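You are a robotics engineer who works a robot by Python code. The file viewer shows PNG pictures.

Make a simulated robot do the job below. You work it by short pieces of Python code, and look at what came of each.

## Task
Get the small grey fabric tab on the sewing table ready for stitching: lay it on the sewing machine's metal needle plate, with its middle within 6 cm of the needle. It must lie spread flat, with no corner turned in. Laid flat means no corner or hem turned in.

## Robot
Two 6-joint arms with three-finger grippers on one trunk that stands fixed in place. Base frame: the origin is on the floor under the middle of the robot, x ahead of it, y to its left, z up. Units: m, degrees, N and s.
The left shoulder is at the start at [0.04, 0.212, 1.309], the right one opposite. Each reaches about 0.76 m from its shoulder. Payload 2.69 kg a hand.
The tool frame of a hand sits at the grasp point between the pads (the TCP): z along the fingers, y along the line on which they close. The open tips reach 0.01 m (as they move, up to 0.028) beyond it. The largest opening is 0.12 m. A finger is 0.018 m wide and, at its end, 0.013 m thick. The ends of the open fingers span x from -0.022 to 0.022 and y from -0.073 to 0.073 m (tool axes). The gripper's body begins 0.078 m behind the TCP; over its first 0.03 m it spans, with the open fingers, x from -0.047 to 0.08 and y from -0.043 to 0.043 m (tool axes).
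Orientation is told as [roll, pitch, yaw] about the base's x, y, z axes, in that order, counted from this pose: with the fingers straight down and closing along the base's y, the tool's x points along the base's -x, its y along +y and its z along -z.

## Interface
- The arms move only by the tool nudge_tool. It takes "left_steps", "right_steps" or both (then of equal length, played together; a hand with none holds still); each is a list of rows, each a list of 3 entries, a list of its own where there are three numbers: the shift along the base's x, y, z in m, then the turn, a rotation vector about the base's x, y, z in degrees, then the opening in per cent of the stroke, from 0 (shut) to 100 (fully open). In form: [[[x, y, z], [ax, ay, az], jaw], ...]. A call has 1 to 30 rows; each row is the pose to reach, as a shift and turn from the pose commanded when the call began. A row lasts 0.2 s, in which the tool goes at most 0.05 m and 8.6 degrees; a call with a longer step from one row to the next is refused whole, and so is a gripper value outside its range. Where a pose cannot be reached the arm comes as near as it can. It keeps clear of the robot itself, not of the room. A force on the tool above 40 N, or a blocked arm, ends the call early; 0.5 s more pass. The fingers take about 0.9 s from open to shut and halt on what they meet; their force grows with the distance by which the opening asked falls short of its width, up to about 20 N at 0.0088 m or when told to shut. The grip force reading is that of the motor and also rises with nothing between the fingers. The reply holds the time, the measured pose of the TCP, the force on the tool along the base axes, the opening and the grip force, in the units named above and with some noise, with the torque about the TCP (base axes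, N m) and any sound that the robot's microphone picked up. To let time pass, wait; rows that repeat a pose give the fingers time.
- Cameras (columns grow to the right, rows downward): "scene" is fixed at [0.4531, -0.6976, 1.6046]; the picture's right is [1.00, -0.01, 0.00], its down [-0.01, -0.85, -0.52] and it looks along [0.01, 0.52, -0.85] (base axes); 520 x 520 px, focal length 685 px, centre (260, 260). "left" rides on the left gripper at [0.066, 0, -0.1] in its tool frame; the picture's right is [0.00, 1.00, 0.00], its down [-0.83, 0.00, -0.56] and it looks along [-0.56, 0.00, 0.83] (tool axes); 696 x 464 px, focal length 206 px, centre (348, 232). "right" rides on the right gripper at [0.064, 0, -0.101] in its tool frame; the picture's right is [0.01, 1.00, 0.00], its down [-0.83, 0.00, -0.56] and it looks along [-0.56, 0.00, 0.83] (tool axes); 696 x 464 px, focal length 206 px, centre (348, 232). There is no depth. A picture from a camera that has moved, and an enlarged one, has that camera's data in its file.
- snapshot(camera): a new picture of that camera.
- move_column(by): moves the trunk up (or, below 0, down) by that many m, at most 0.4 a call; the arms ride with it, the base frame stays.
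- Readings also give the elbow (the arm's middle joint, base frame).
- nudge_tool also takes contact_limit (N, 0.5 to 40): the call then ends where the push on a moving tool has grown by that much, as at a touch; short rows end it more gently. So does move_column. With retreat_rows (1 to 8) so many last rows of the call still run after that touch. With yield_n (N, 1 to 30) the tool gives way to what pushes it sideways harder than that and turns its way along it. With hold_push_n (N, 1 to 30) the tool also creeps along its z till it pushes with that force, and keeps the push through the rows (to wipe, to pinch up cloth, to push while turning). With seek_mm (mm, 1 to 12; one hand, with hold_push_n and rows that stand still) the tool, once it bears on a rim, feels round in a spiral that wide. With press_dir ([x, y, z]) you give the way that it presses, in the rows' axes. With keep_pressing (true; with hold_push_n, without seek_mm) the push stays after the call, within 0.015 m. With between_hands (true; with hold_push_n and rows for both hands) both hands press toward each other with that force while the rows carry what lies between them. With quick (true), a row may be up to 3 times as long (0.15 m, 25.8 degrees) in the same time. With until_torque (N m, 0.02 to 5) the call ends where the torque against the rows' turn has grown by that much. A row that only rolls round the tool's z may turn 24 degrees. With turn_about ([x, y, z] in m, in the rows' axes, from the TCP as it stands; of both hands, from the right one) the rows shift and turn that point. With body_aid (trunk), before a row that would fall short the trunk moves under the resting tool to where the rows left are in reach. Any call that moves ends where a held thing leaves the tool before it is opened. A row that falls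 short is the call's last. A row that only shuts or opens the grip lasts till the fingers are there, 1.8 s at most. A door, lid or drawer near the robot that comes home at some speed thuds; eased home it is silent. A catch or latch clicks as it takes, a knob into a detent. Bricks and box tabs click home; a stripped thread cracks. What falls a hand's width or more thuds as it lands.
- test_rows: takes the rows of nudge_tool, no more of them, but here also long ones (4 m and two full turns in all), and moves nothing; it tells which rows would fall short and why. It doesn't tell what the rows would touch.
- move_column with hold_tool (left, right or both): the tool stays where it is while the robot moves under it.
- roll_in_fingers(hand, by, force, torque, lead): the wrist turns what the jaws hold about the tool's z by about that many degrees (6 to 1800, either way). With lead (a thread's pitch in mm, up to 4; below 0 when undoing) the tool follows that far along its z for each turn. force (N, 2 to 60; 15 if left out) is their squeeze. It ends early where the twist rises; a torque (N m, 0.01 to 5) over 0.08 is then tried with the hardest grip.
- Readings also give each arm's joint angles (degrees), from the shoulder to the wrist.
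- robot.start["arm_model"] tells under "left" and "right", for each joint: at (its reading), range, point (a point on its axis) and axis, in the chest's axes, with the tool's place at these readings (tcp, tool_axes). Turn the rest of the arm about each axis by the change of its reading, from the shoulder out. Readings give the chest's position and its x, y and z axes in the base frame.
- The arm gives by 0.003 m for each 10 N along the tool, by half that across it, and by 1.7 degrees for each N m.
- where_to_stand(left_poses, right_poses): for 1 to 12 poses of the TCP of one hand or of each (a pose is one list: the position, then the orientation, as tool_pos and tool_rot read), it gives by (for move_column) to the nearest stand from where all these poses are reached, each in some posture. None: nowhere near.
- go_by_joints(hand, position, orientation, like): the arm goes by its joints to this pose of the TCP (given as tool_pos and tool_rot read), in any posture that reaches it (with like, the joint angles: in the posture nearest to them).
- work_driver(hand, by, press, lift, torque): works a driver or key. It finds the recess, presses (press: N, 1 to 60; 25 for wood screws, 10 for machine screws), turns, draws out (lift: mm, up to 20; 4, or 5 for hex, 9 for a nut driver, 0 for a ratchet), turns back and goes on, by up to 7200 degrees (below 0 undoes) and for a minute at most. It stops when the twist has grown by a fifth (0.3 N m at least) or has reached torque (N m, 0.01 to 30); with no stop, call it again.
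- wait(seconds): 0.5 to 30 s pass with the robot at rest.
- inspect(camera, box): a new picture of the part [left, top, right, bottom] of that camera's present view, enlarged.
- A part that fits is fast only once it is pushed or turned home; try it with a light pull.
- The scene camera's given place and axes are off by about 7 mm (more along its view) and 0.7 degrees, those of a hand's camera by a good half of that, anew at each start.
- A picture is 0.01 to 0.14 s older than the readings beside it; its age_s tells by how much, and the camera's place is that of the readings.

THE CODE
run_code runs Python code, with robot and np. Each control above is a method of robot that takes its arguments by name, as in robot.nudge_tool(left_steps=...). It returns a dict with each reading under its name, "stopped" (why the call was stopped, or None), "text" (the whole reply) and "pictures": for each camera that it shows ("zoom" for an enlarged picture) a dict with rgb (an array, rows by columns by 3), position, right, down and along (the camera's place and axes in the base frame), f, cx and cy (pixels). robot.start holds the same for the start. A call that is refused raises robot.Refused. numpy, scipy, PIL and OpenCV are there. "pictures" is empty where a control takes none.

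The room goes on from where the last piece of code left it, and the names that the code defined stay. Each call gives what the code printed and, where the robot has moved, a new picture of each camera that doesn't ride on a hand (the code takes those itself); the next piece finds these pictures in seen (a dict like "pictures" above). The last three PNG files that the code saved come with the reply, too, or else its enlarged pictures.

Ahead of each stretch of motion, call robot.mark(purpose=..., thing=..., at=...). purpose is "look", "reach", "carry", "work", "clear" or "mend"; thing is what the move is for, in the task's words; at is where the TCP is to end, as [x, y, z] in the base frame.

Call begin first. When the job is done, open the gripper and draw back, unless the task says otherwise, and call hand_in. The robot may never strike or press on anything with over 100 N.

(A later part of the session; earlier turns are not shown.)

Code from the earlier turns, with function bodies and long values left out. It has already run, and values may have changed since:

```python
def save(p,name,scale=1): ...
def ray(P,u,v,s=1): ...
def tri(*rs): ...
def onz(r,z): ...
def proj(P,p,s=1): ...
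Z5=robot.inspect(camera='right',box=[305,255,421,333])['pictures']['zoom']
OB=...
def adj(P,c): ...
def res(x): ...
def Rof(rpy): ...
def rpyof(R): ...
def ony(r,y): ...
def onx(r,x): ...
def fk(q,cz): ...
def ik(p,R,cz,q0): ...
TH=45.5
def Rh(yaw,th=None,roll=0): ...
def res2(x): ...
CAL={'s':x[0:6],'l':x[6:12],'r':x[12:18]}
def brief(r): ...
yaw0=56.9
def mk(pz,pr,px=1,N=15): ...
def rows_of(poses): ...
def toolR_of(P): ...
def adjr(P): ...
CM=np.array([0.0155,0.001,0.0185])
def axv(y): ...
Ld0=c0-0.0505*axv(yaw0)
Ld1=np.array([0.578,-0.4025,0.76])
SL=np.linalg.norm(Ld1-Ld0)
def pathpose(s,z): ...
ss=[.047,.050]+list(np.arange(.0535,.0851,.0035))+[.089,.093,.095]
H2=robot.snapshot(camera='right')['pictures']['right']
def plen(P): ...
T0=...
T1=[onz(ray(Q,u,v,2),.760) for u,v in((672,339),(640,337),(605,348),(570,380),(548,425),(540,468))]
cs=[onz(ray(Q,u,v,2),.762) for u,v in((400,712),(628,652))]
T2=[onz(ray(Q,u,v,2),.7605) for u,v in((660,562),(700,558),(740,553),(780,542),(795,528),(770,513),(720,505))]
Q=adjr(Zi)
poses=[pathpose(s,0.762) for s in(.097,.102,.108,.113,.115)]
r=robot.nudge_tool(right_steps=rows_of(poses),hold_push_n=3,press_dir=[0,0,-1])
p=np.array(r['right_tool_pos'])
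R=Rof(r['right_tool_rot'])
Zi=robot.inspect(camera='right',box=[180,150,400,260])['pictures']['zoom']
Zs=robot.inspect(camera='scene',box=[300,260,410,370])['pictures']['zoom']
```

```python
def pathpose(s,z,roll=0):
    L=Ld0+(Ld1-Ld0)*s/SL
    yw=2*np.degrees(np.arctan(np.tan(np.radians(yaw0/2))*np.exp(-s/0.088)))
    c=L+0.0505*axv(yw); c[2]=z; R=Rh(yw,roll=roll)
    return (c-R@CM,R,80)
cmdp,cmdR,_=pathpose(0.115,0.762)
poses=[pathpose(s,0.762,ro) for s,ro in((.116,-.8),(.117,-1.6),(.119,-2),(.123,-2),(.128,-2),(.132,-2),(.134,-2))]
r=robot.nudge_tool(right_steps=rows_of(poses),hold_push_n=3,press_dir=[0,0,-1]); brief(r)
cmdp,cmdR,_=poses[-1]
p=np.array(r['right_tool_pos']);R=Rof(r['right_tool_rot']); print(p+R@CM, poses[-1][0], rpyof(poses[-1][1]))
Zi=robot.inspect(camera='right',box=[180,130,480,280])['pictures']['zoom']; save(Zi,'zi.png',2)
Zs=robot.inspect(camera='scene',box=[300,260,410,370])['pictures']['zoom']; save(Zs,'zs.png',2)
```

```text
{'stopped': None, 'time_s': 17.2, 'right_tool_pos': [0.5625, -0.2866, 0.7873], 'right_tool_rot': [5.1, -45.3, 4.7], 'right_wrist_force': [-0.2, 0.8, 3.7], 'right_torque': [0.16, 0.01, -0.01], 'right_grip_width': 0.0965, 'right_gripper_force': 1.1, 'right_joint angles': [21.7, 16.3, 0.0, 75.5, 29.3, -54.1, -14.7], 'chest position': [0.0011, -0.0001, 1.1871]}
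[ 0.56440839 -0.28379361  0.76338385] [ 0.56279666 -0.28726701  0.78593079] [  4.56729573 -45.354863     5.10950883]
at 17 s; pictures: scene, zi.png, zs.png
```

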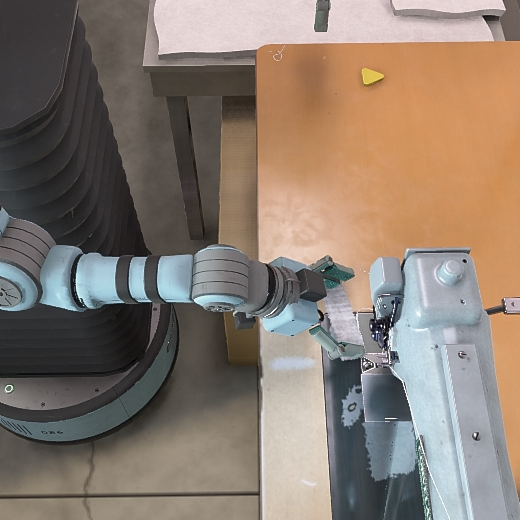

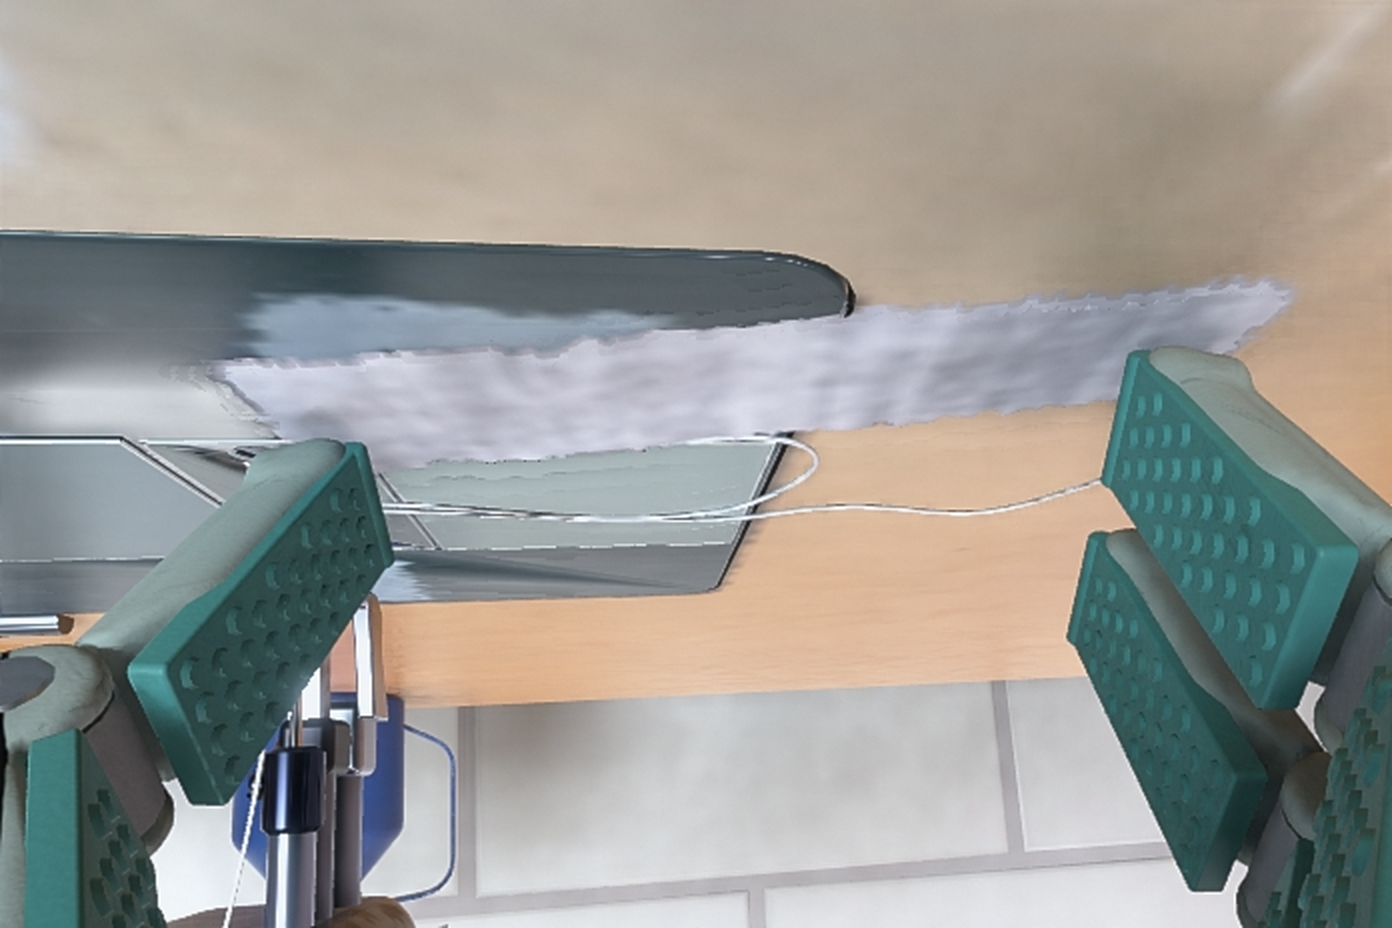

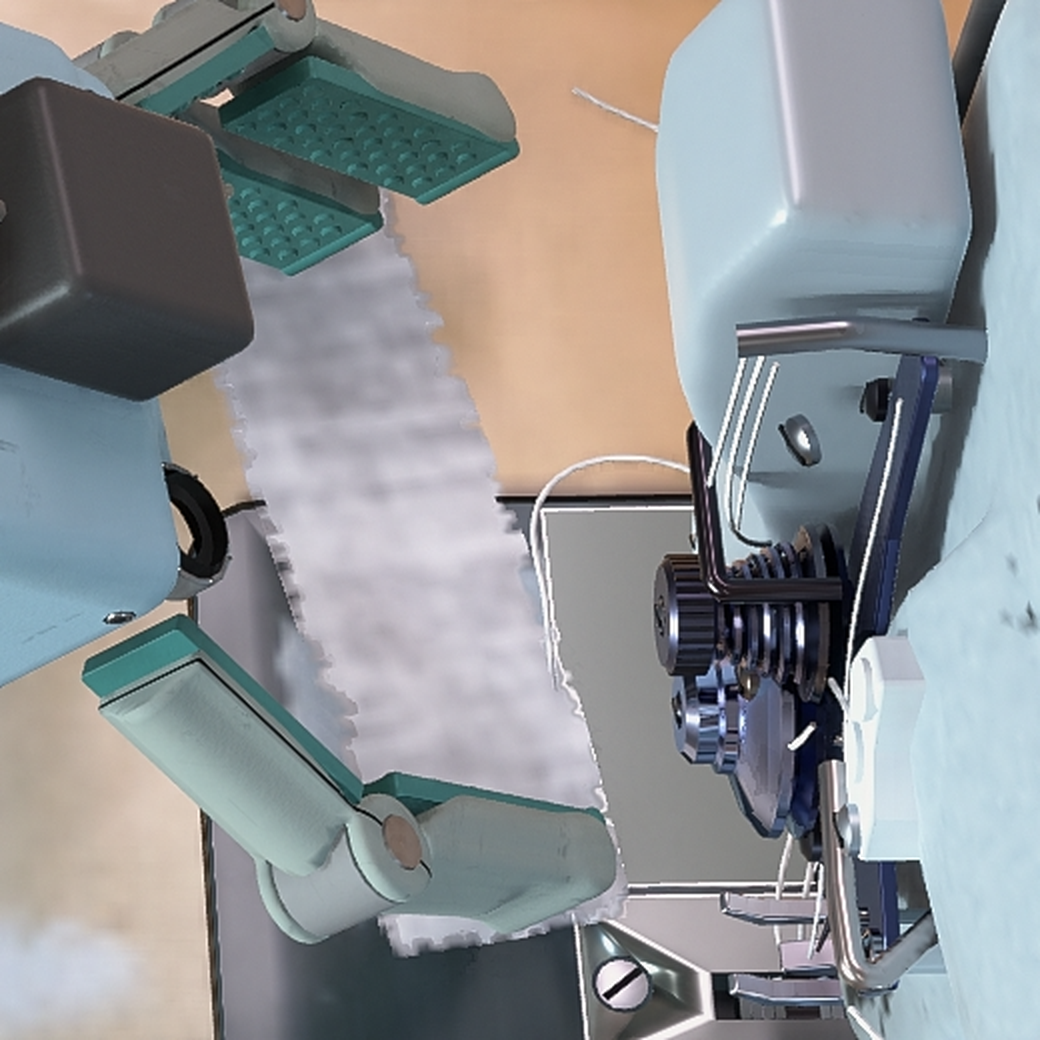

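```python
Q=adj(Zs,CAL['s'])
for u,v in((215,135),(253,330),(45,78),(80,290)):
    o,d=ray(Q,u,v,2); print(onx((R.T@(o-p),R.T@d),-.047).round(4))
def pose2(L,yw,th,roll=0,z=0.762):
    c=np.array([L[0],L[1],z])+0.0505*axv(yw); Rr=Rh(yw,th,roll); return (c-Rr@CM,Rr,80)
La=Ld0+(Ld1-Ld0)*.134/SL; ya=2*np.degrees(np.arctan(np.tan(np.radians(yaw0/2))*np.exp(-.134/0.088)))
poses=[]
us=[.01,.04,.10,.18,.27,.36,.44,.50,.55,.60,.66,.74,.82,.89,.95,.985,1]
for i,u in enumerate(us):
    L=La+(np.array([.578,-.4025,0.76])-La)*u
    L[0]+=0.006*max(0,(u-.6)/.4)**2
    ro=np.interp(u,[0,.01,.04,.45,.6,1],[-2,-1.2,-.5,-.5,0,0])
    poses.append(pose2(L,ya*(1-u)+2*u,TH+(49.5-TH)*u,ro))
r=robot.nudge_tool(right_steps=rows_of(poses),hold_push_n=3.5,press_dir=[0,0,-1]); brief(r)
cmdp,cmdR,_=poses[-1]
p=np.array(r['right_tool_pos']);R=Rof(r['right_tool_rot']); print(p+R@CM, poses[-1][0], rpyof(poses[-1][1]))
Zi=robot.inspect(camera='right',box=[180,130,480,280])['pictures']['zoom']; save(Zi,'zi.png',2)
Zs=robot.inspect(camera='scene',box=[290,280,440,430])['pictures']['zoom']; save(Zs,'zs.png',2)
H3=robot.snapshot(camera='right')['pictures']['right']; save(H3,'h3.png',2)
```

```text
[-0.047   0.0129 -0.0924]
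[-0.047  -0.0152 -0.0935]
[-0.047   0.0129 -0.1257]
[-0.047  -0.017  -0.1276]
{'stopped': None, 'time_s': 20.9, 'right_tool_pos': [0.5778, -0.3547, 0.7852], 'right_tool_rot': [8.2, -48.8, -8.9], 'right_wrist_force': [-1.6, 0.3, 3.2], 'right_torque': [0.04, 0.01, -0.03], 'right_grip_width': 0.0965, 'right_gripper_force': 0.7, 'right_joint angles': [23.7, 21.2, 0.0, 66.7, 30.7, -43.6, -7.8], 'chest position': [-0.0021, -0.0004, 1.1853]}
[ 0.58178005 -0.35165063  0.76157035] [ 0.57817828 -0.35513572  0.78560893] [  8.4620287  -48.9592208   -9.15829224]
at 21 s; pictures: scene, zi.png, zs.png, h3.png
```

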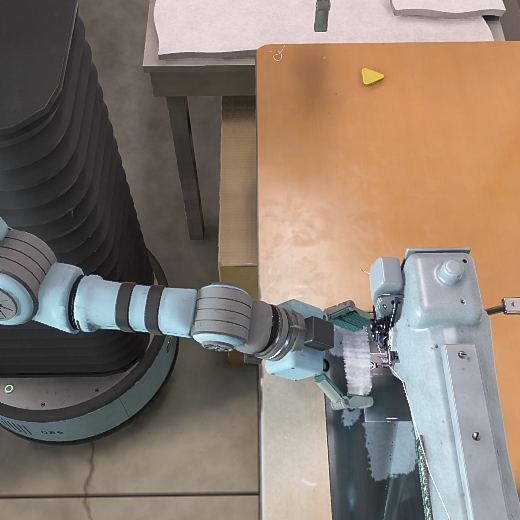

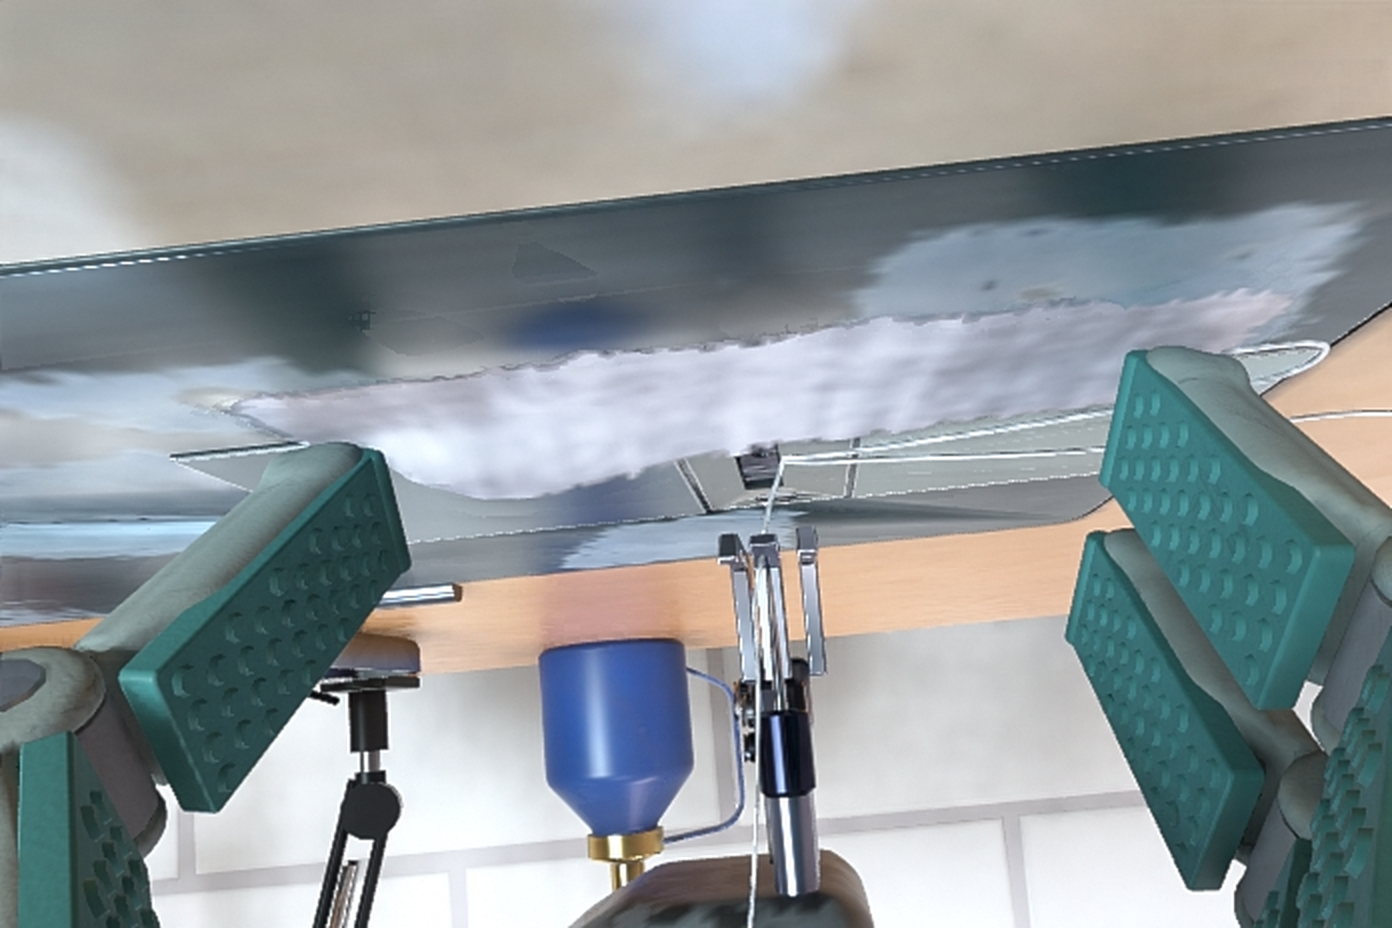

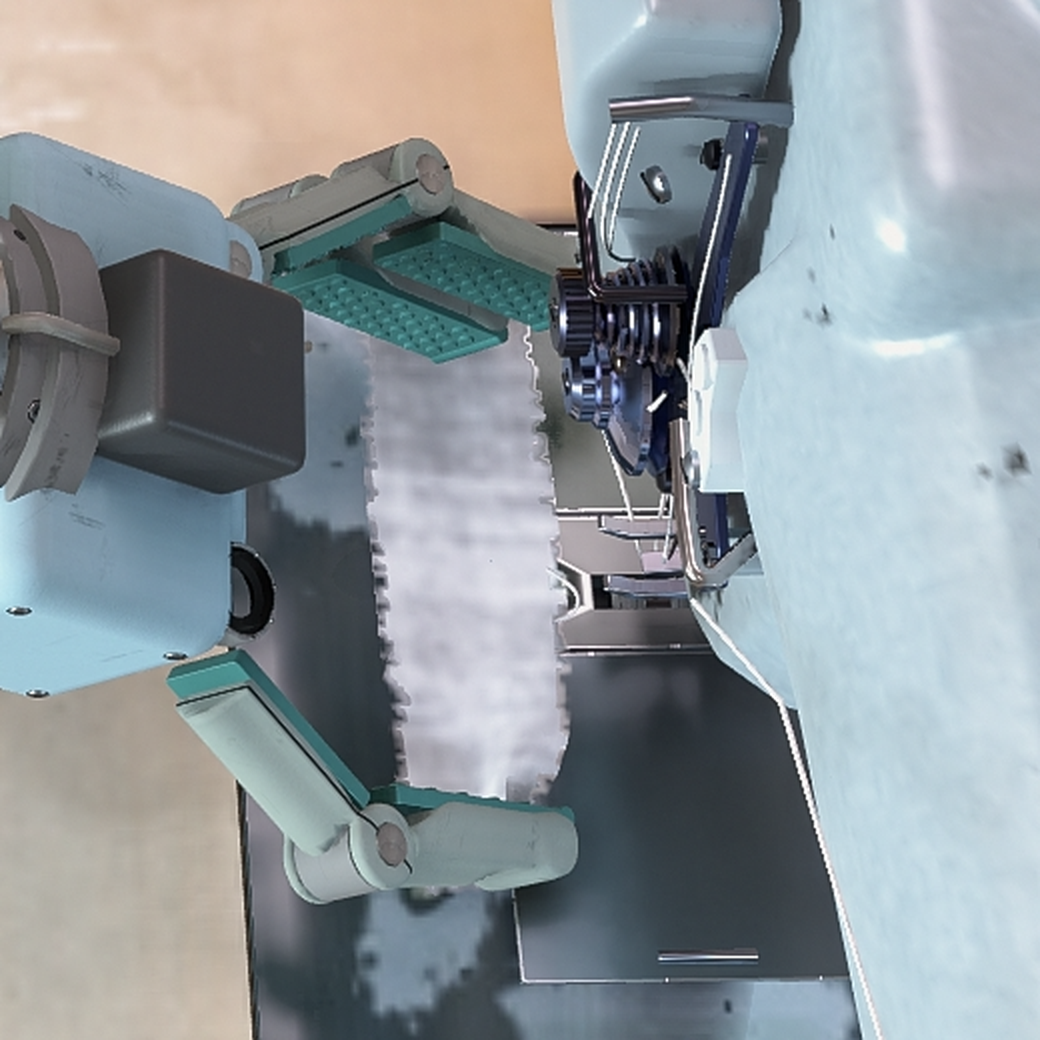

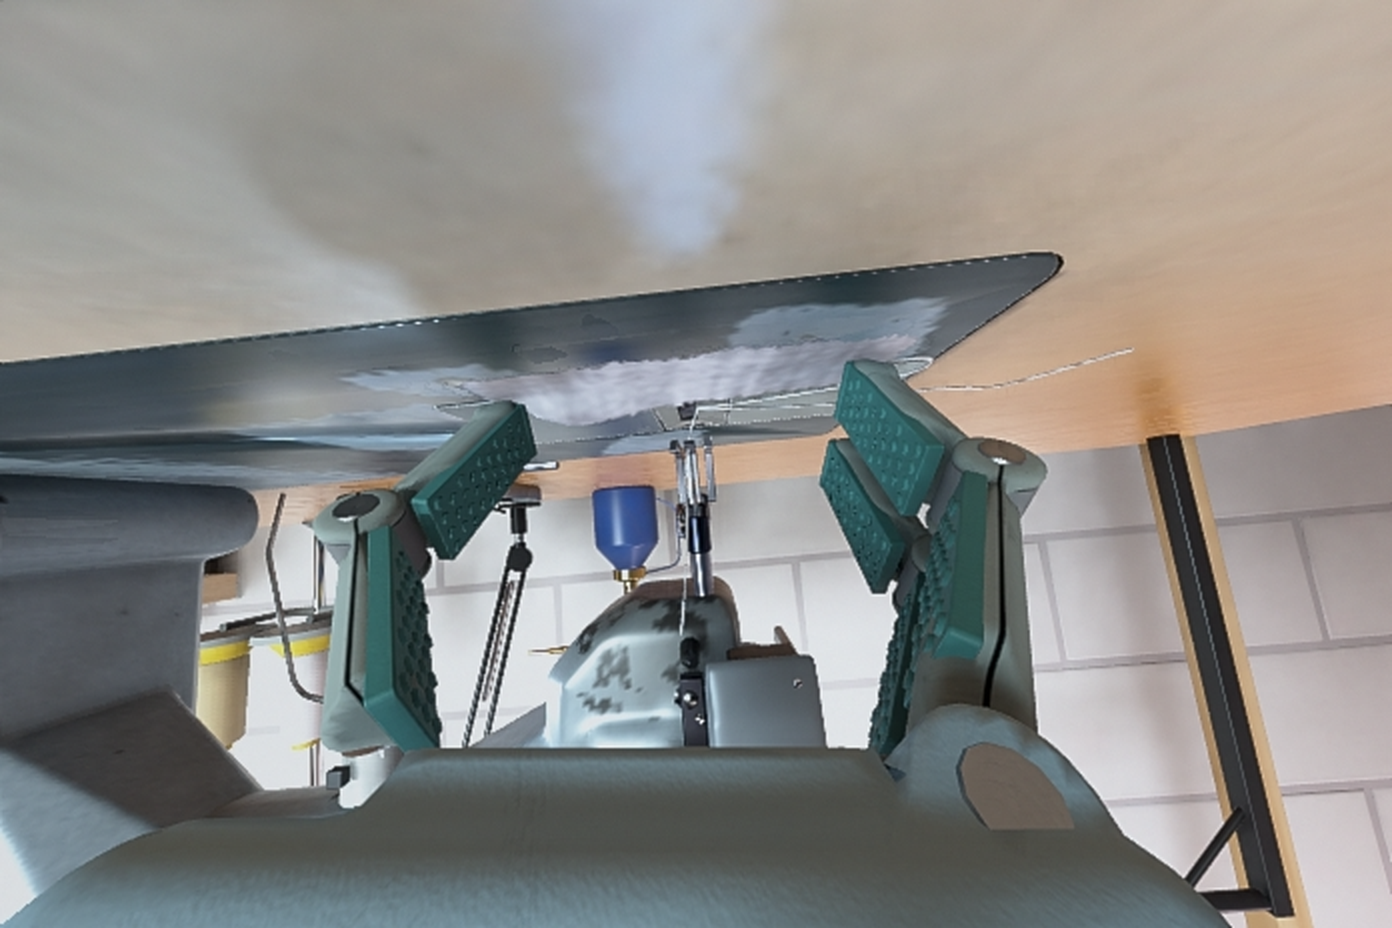

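```python
Zi=robot.inspect(camera='right',box=[212,172,328,250])['pictures']['zoom']; save(Zi,'zi.png',2)
Zs2=robot.inspect(camera='scene',box=[330,365,390,425])['pictures']['zoom']; save(Zs2,'zs.png',2)
Zi2=robot.inspect(camera='right',box=[360,150,476,228])['pictures']['zoom']; save(Zi2,'zi2.png',2)
```

```text
at 21 s; pictures: zi.png, zs.png, zi2.png
```

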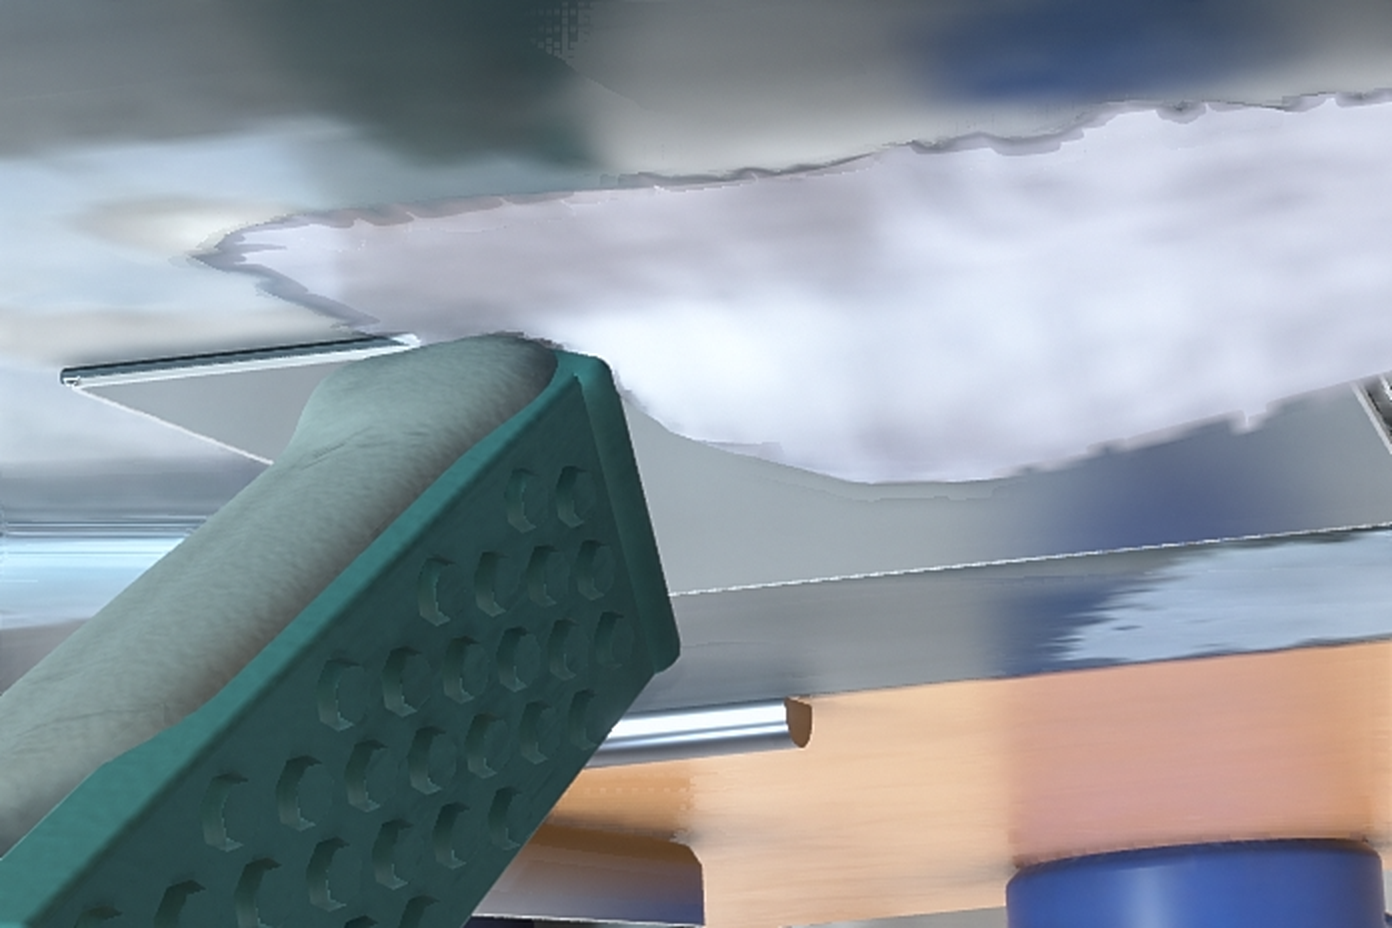

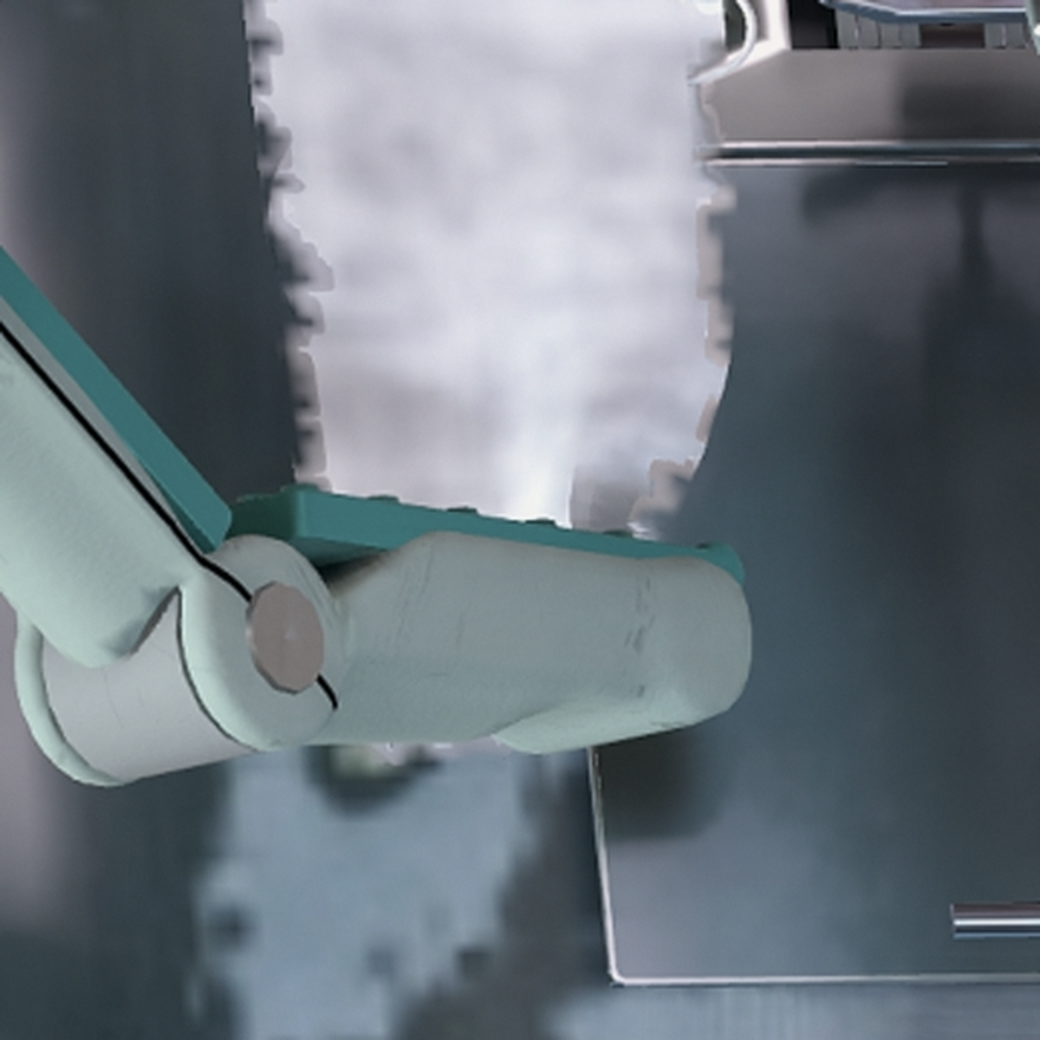

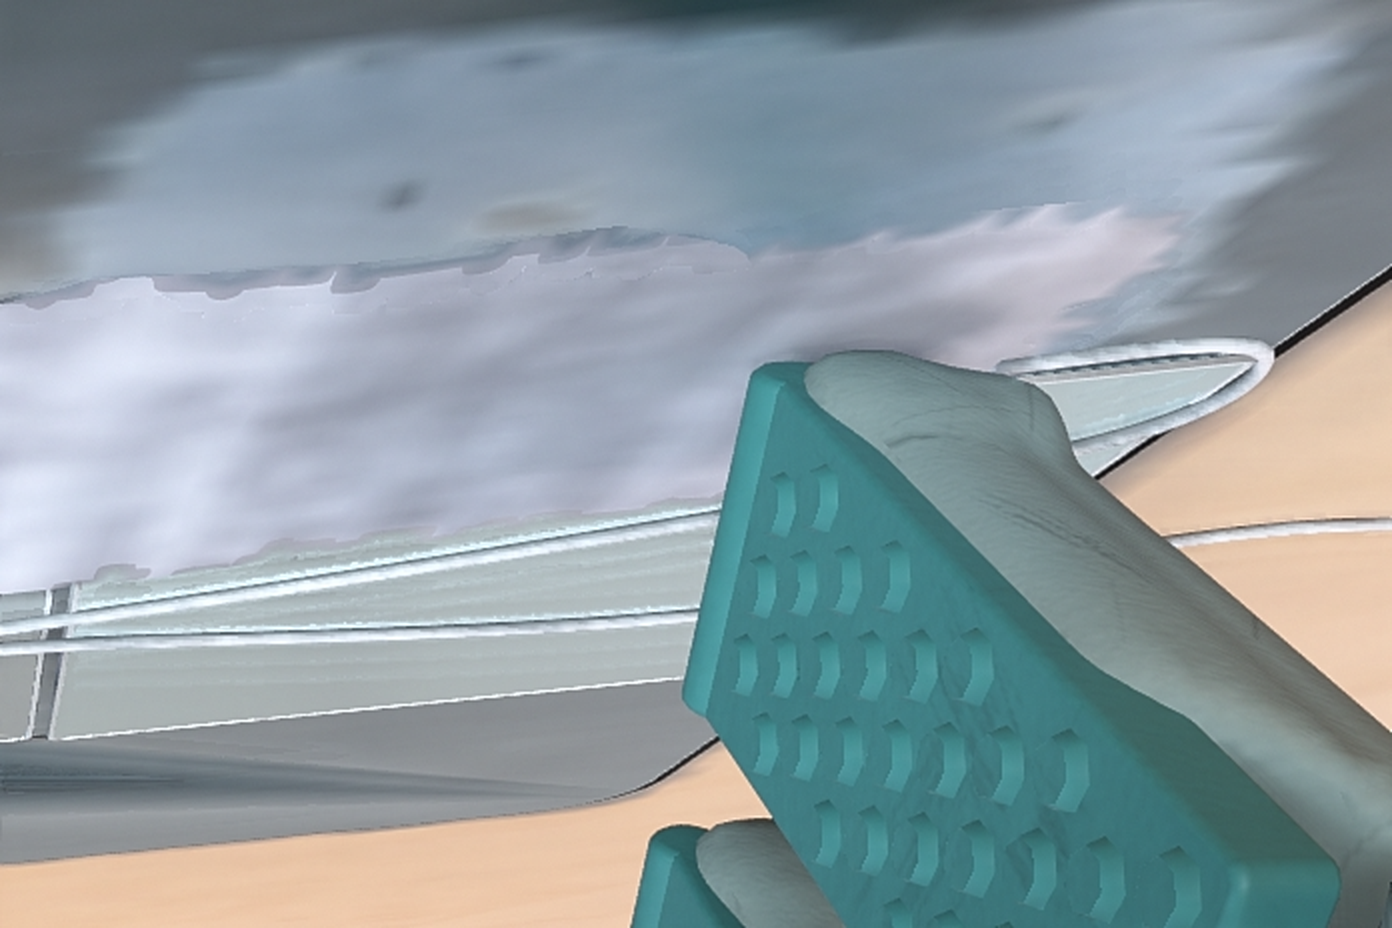

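```python
Lb=np.array([.584,-.4025]); Lc=np.array([.582,-.3785])
poses=[pose2(Lb+(Lc-Lb)*u,2,49.5) for u in(.08,.27,.5,.73,.92,1)]
robot.mark(purpose='mend',thing='tucked corner of the small grey fabric tab',at=poses[-1][0].round(4).tolist())
r=robot.nudge_tool(right_steps=rows_of(poses),hold_push_n=3,press_dir=[0,0,-1]); brief(r)
cmdp,cmdR,_=poses[-1]
def look():
    global p,R,Zi,Zs,Zi2
    p=np.array(r['right_tool_pos']);R=Rof(r['right_tool_rot']); print('contact mid',(p+R@CM).round(4))
    Zi=robot.inspect(camera='right',box=[212,172,328,250])['pictures']['zoom']; save(Zi,'zi.png',2)
    Zs=robot.inspect(camera='scene',box=[305,300,430,425])['pictures']['zoom']; save(Zs,'zs.png',2)
    Zi2=robot.inspect(camera='right',box=[320,140,490,253])['pictures']['zoom']; save(Zi2,'zi2.png',2)
look()
```

```text
{'stopped': None, 'time_s': 22.5, 'right_tool_pos': [0.5758, -0.3313, 0.7859], 'right_tool_rot': [8.0, -49.0, -8.8], 'right_wrist_force': [-0.4, -0.3, 3.7], 'right_torque': [-0.16, -0.05, -0.02], 'right_grip_width': 0.096, 'right_gripper_force': 0.6, 'right_joint angles': [22.1, 18.2, 0.0, 70.9, 25.1, -45.0, -3.9], 'chest position': [-0.0017, -0.0006, 1.1853]}
contact mid [ 0.5799 -0.3283  0.7623]
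at 22 s; pictures: scene, zi.png, zs.png, zi2.png
```

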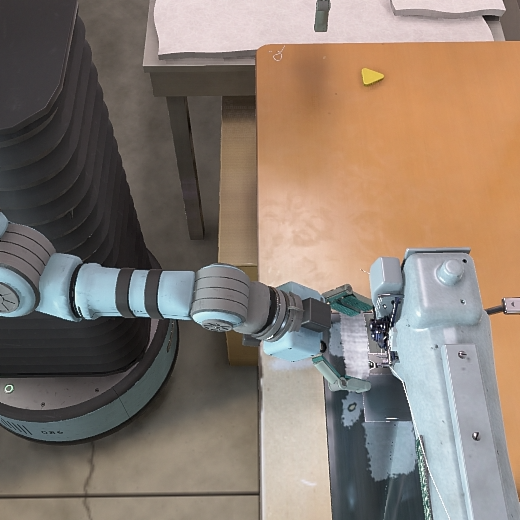

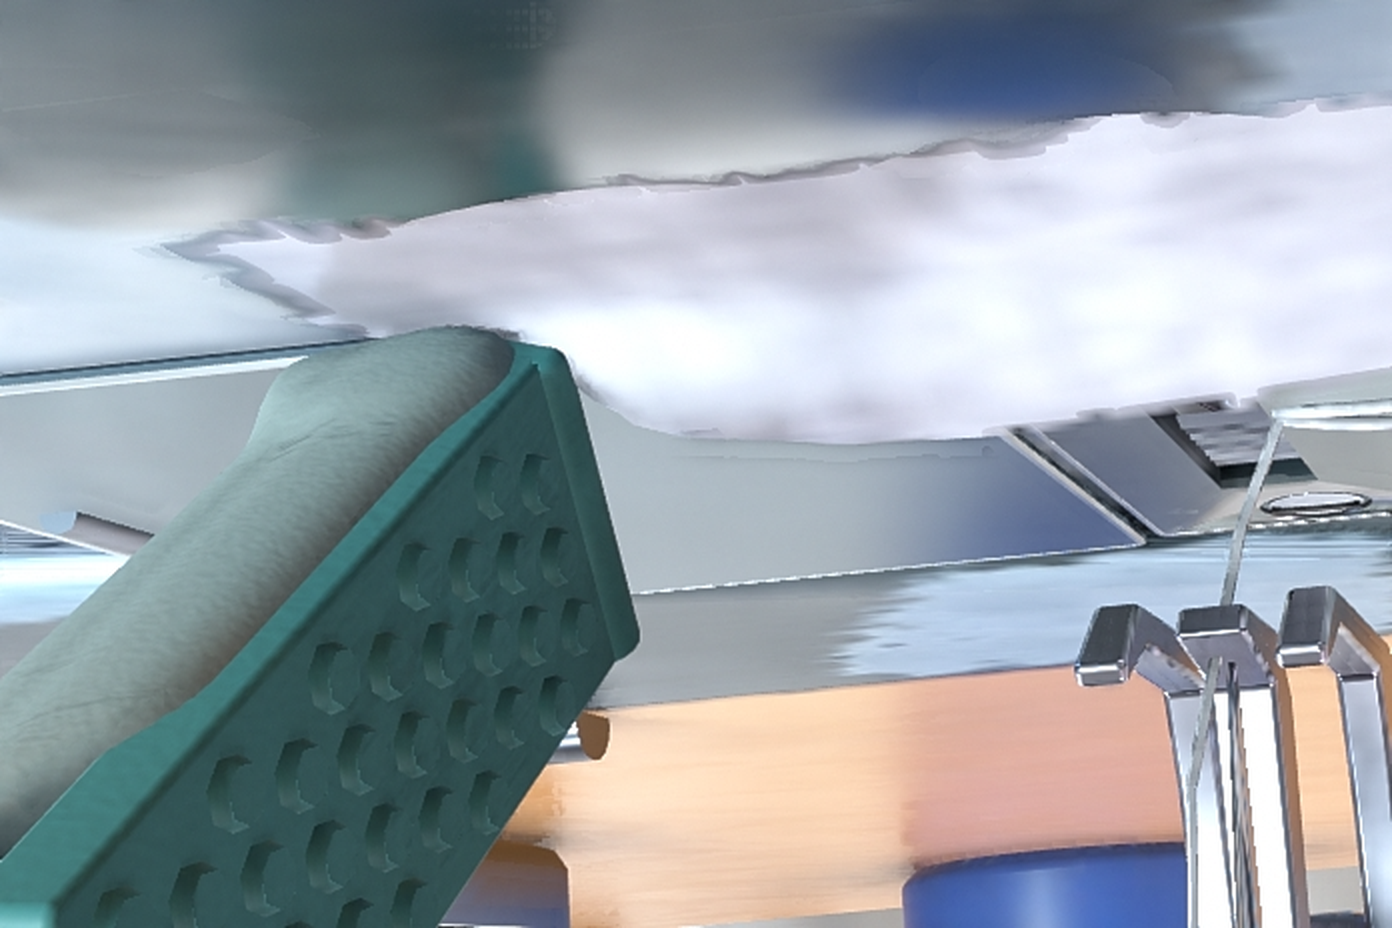

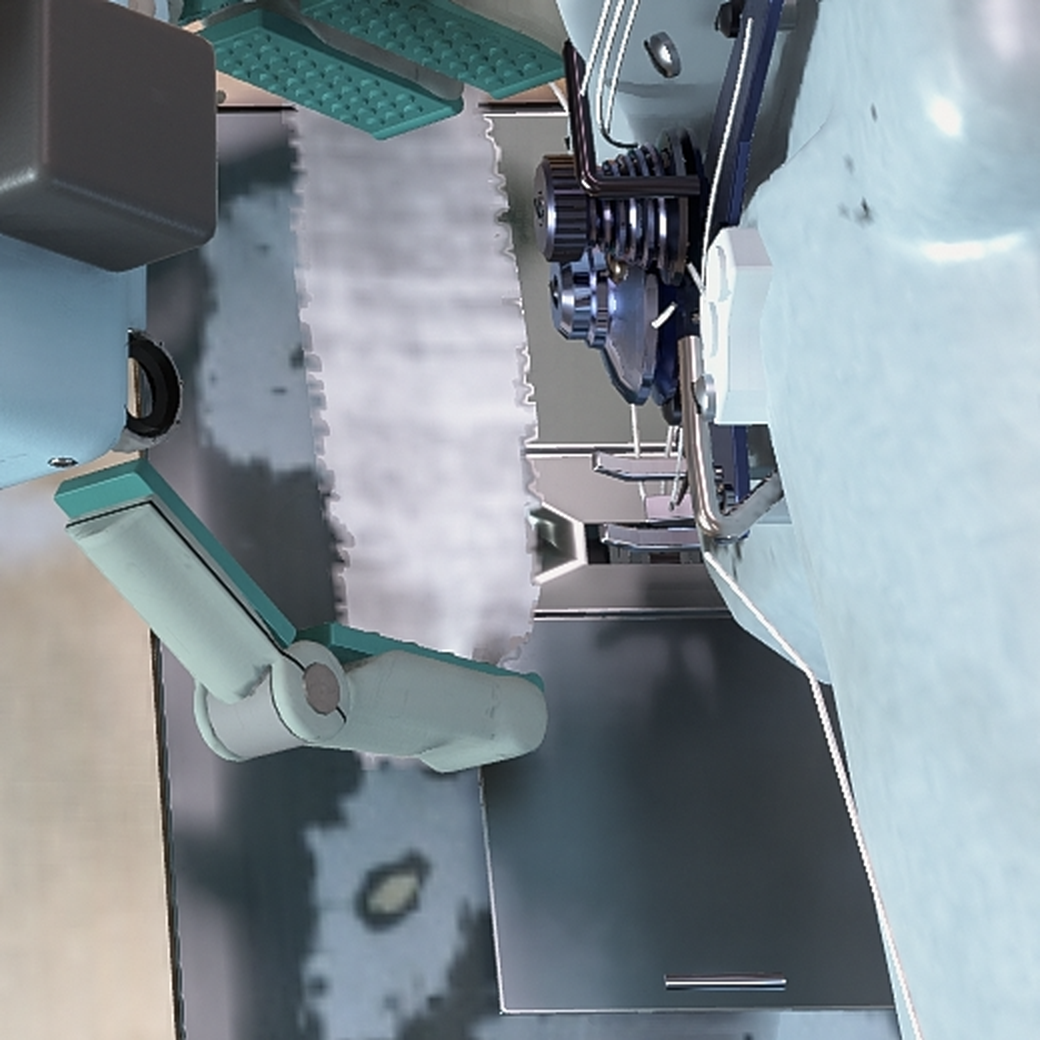

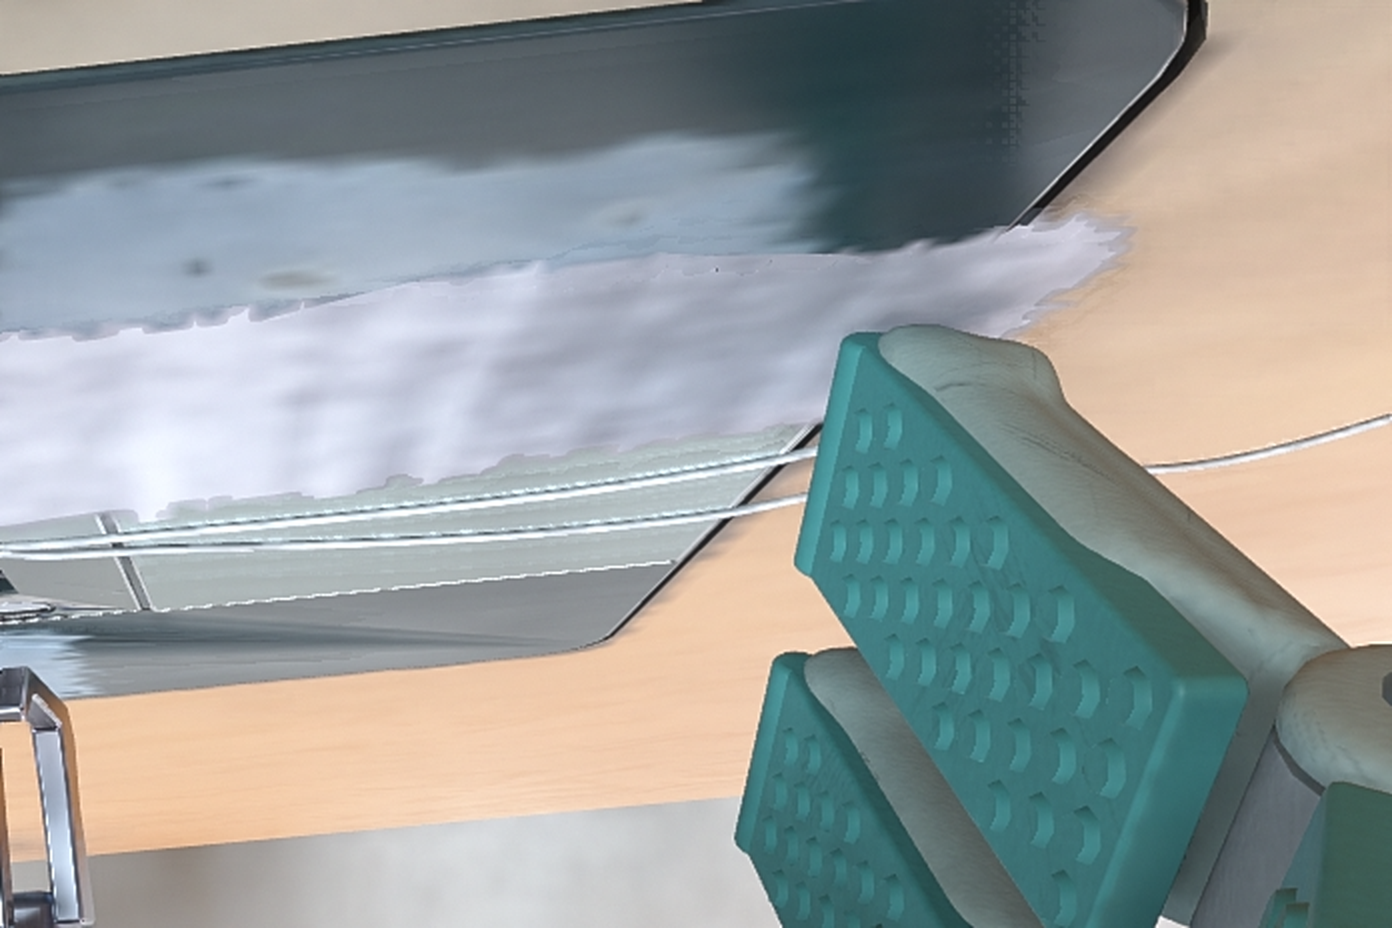

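```python
def poseT(T,yw,th,roll=0,z=0.762,jaw=80):
    # pose by the contact point of the lower finger of the pair
    Rr=Rh(yw,th,roll); ct=CM+Rh(0).T@np.array([0,0.0505,0])
    return (np.array([T[0],T[1],z])-Rr@ct,Rr,jaw)
Tc=np.r_[Lc,0]+0.0505*axv(2)
print(poseT(Tc,2,49.5)[0],cmdp)
poses=[poseT(Tc,2,49.5,ro) for ro in(-1,-2.5,-4,-4.5)]
r=robot.nudge_tool(right_steps=rows_of(poses),hold_push_n=2.5,press_dir=[0,0,-1]); brief(r)
cmdp,cmdR,_=poses[-1]
look()
```

```text
[ 0.57794071 -0.38160495  0.78560893] [ 0.57617828 -0.33113572  0.78560893]
{'stopped': None, 'time_s': 23.5, 'right_tool_pos': [0.5773, -0.3793, 0.7877], 'right_tool_rot': [2.2, -49.5, -4.3], 'right_wrist_force': [-0.9, -0.6, 4.7], 'right_torque': [0.17, -0.01, -0.03], 'right_grip_width': 0.096, 'right_gripper_force': 0.7, 'right_joint angles': [24.2, 23.2, 0.0, 65.3, 30.4, -42.4, -10.2], 'chest position': [-0.0018, -0.0, 1.1854]}
contact mid [ 0.5814 -0.3779  0.7639]
at 23 s; pictures: scene, zi.png, zs.png, zi2.png
```

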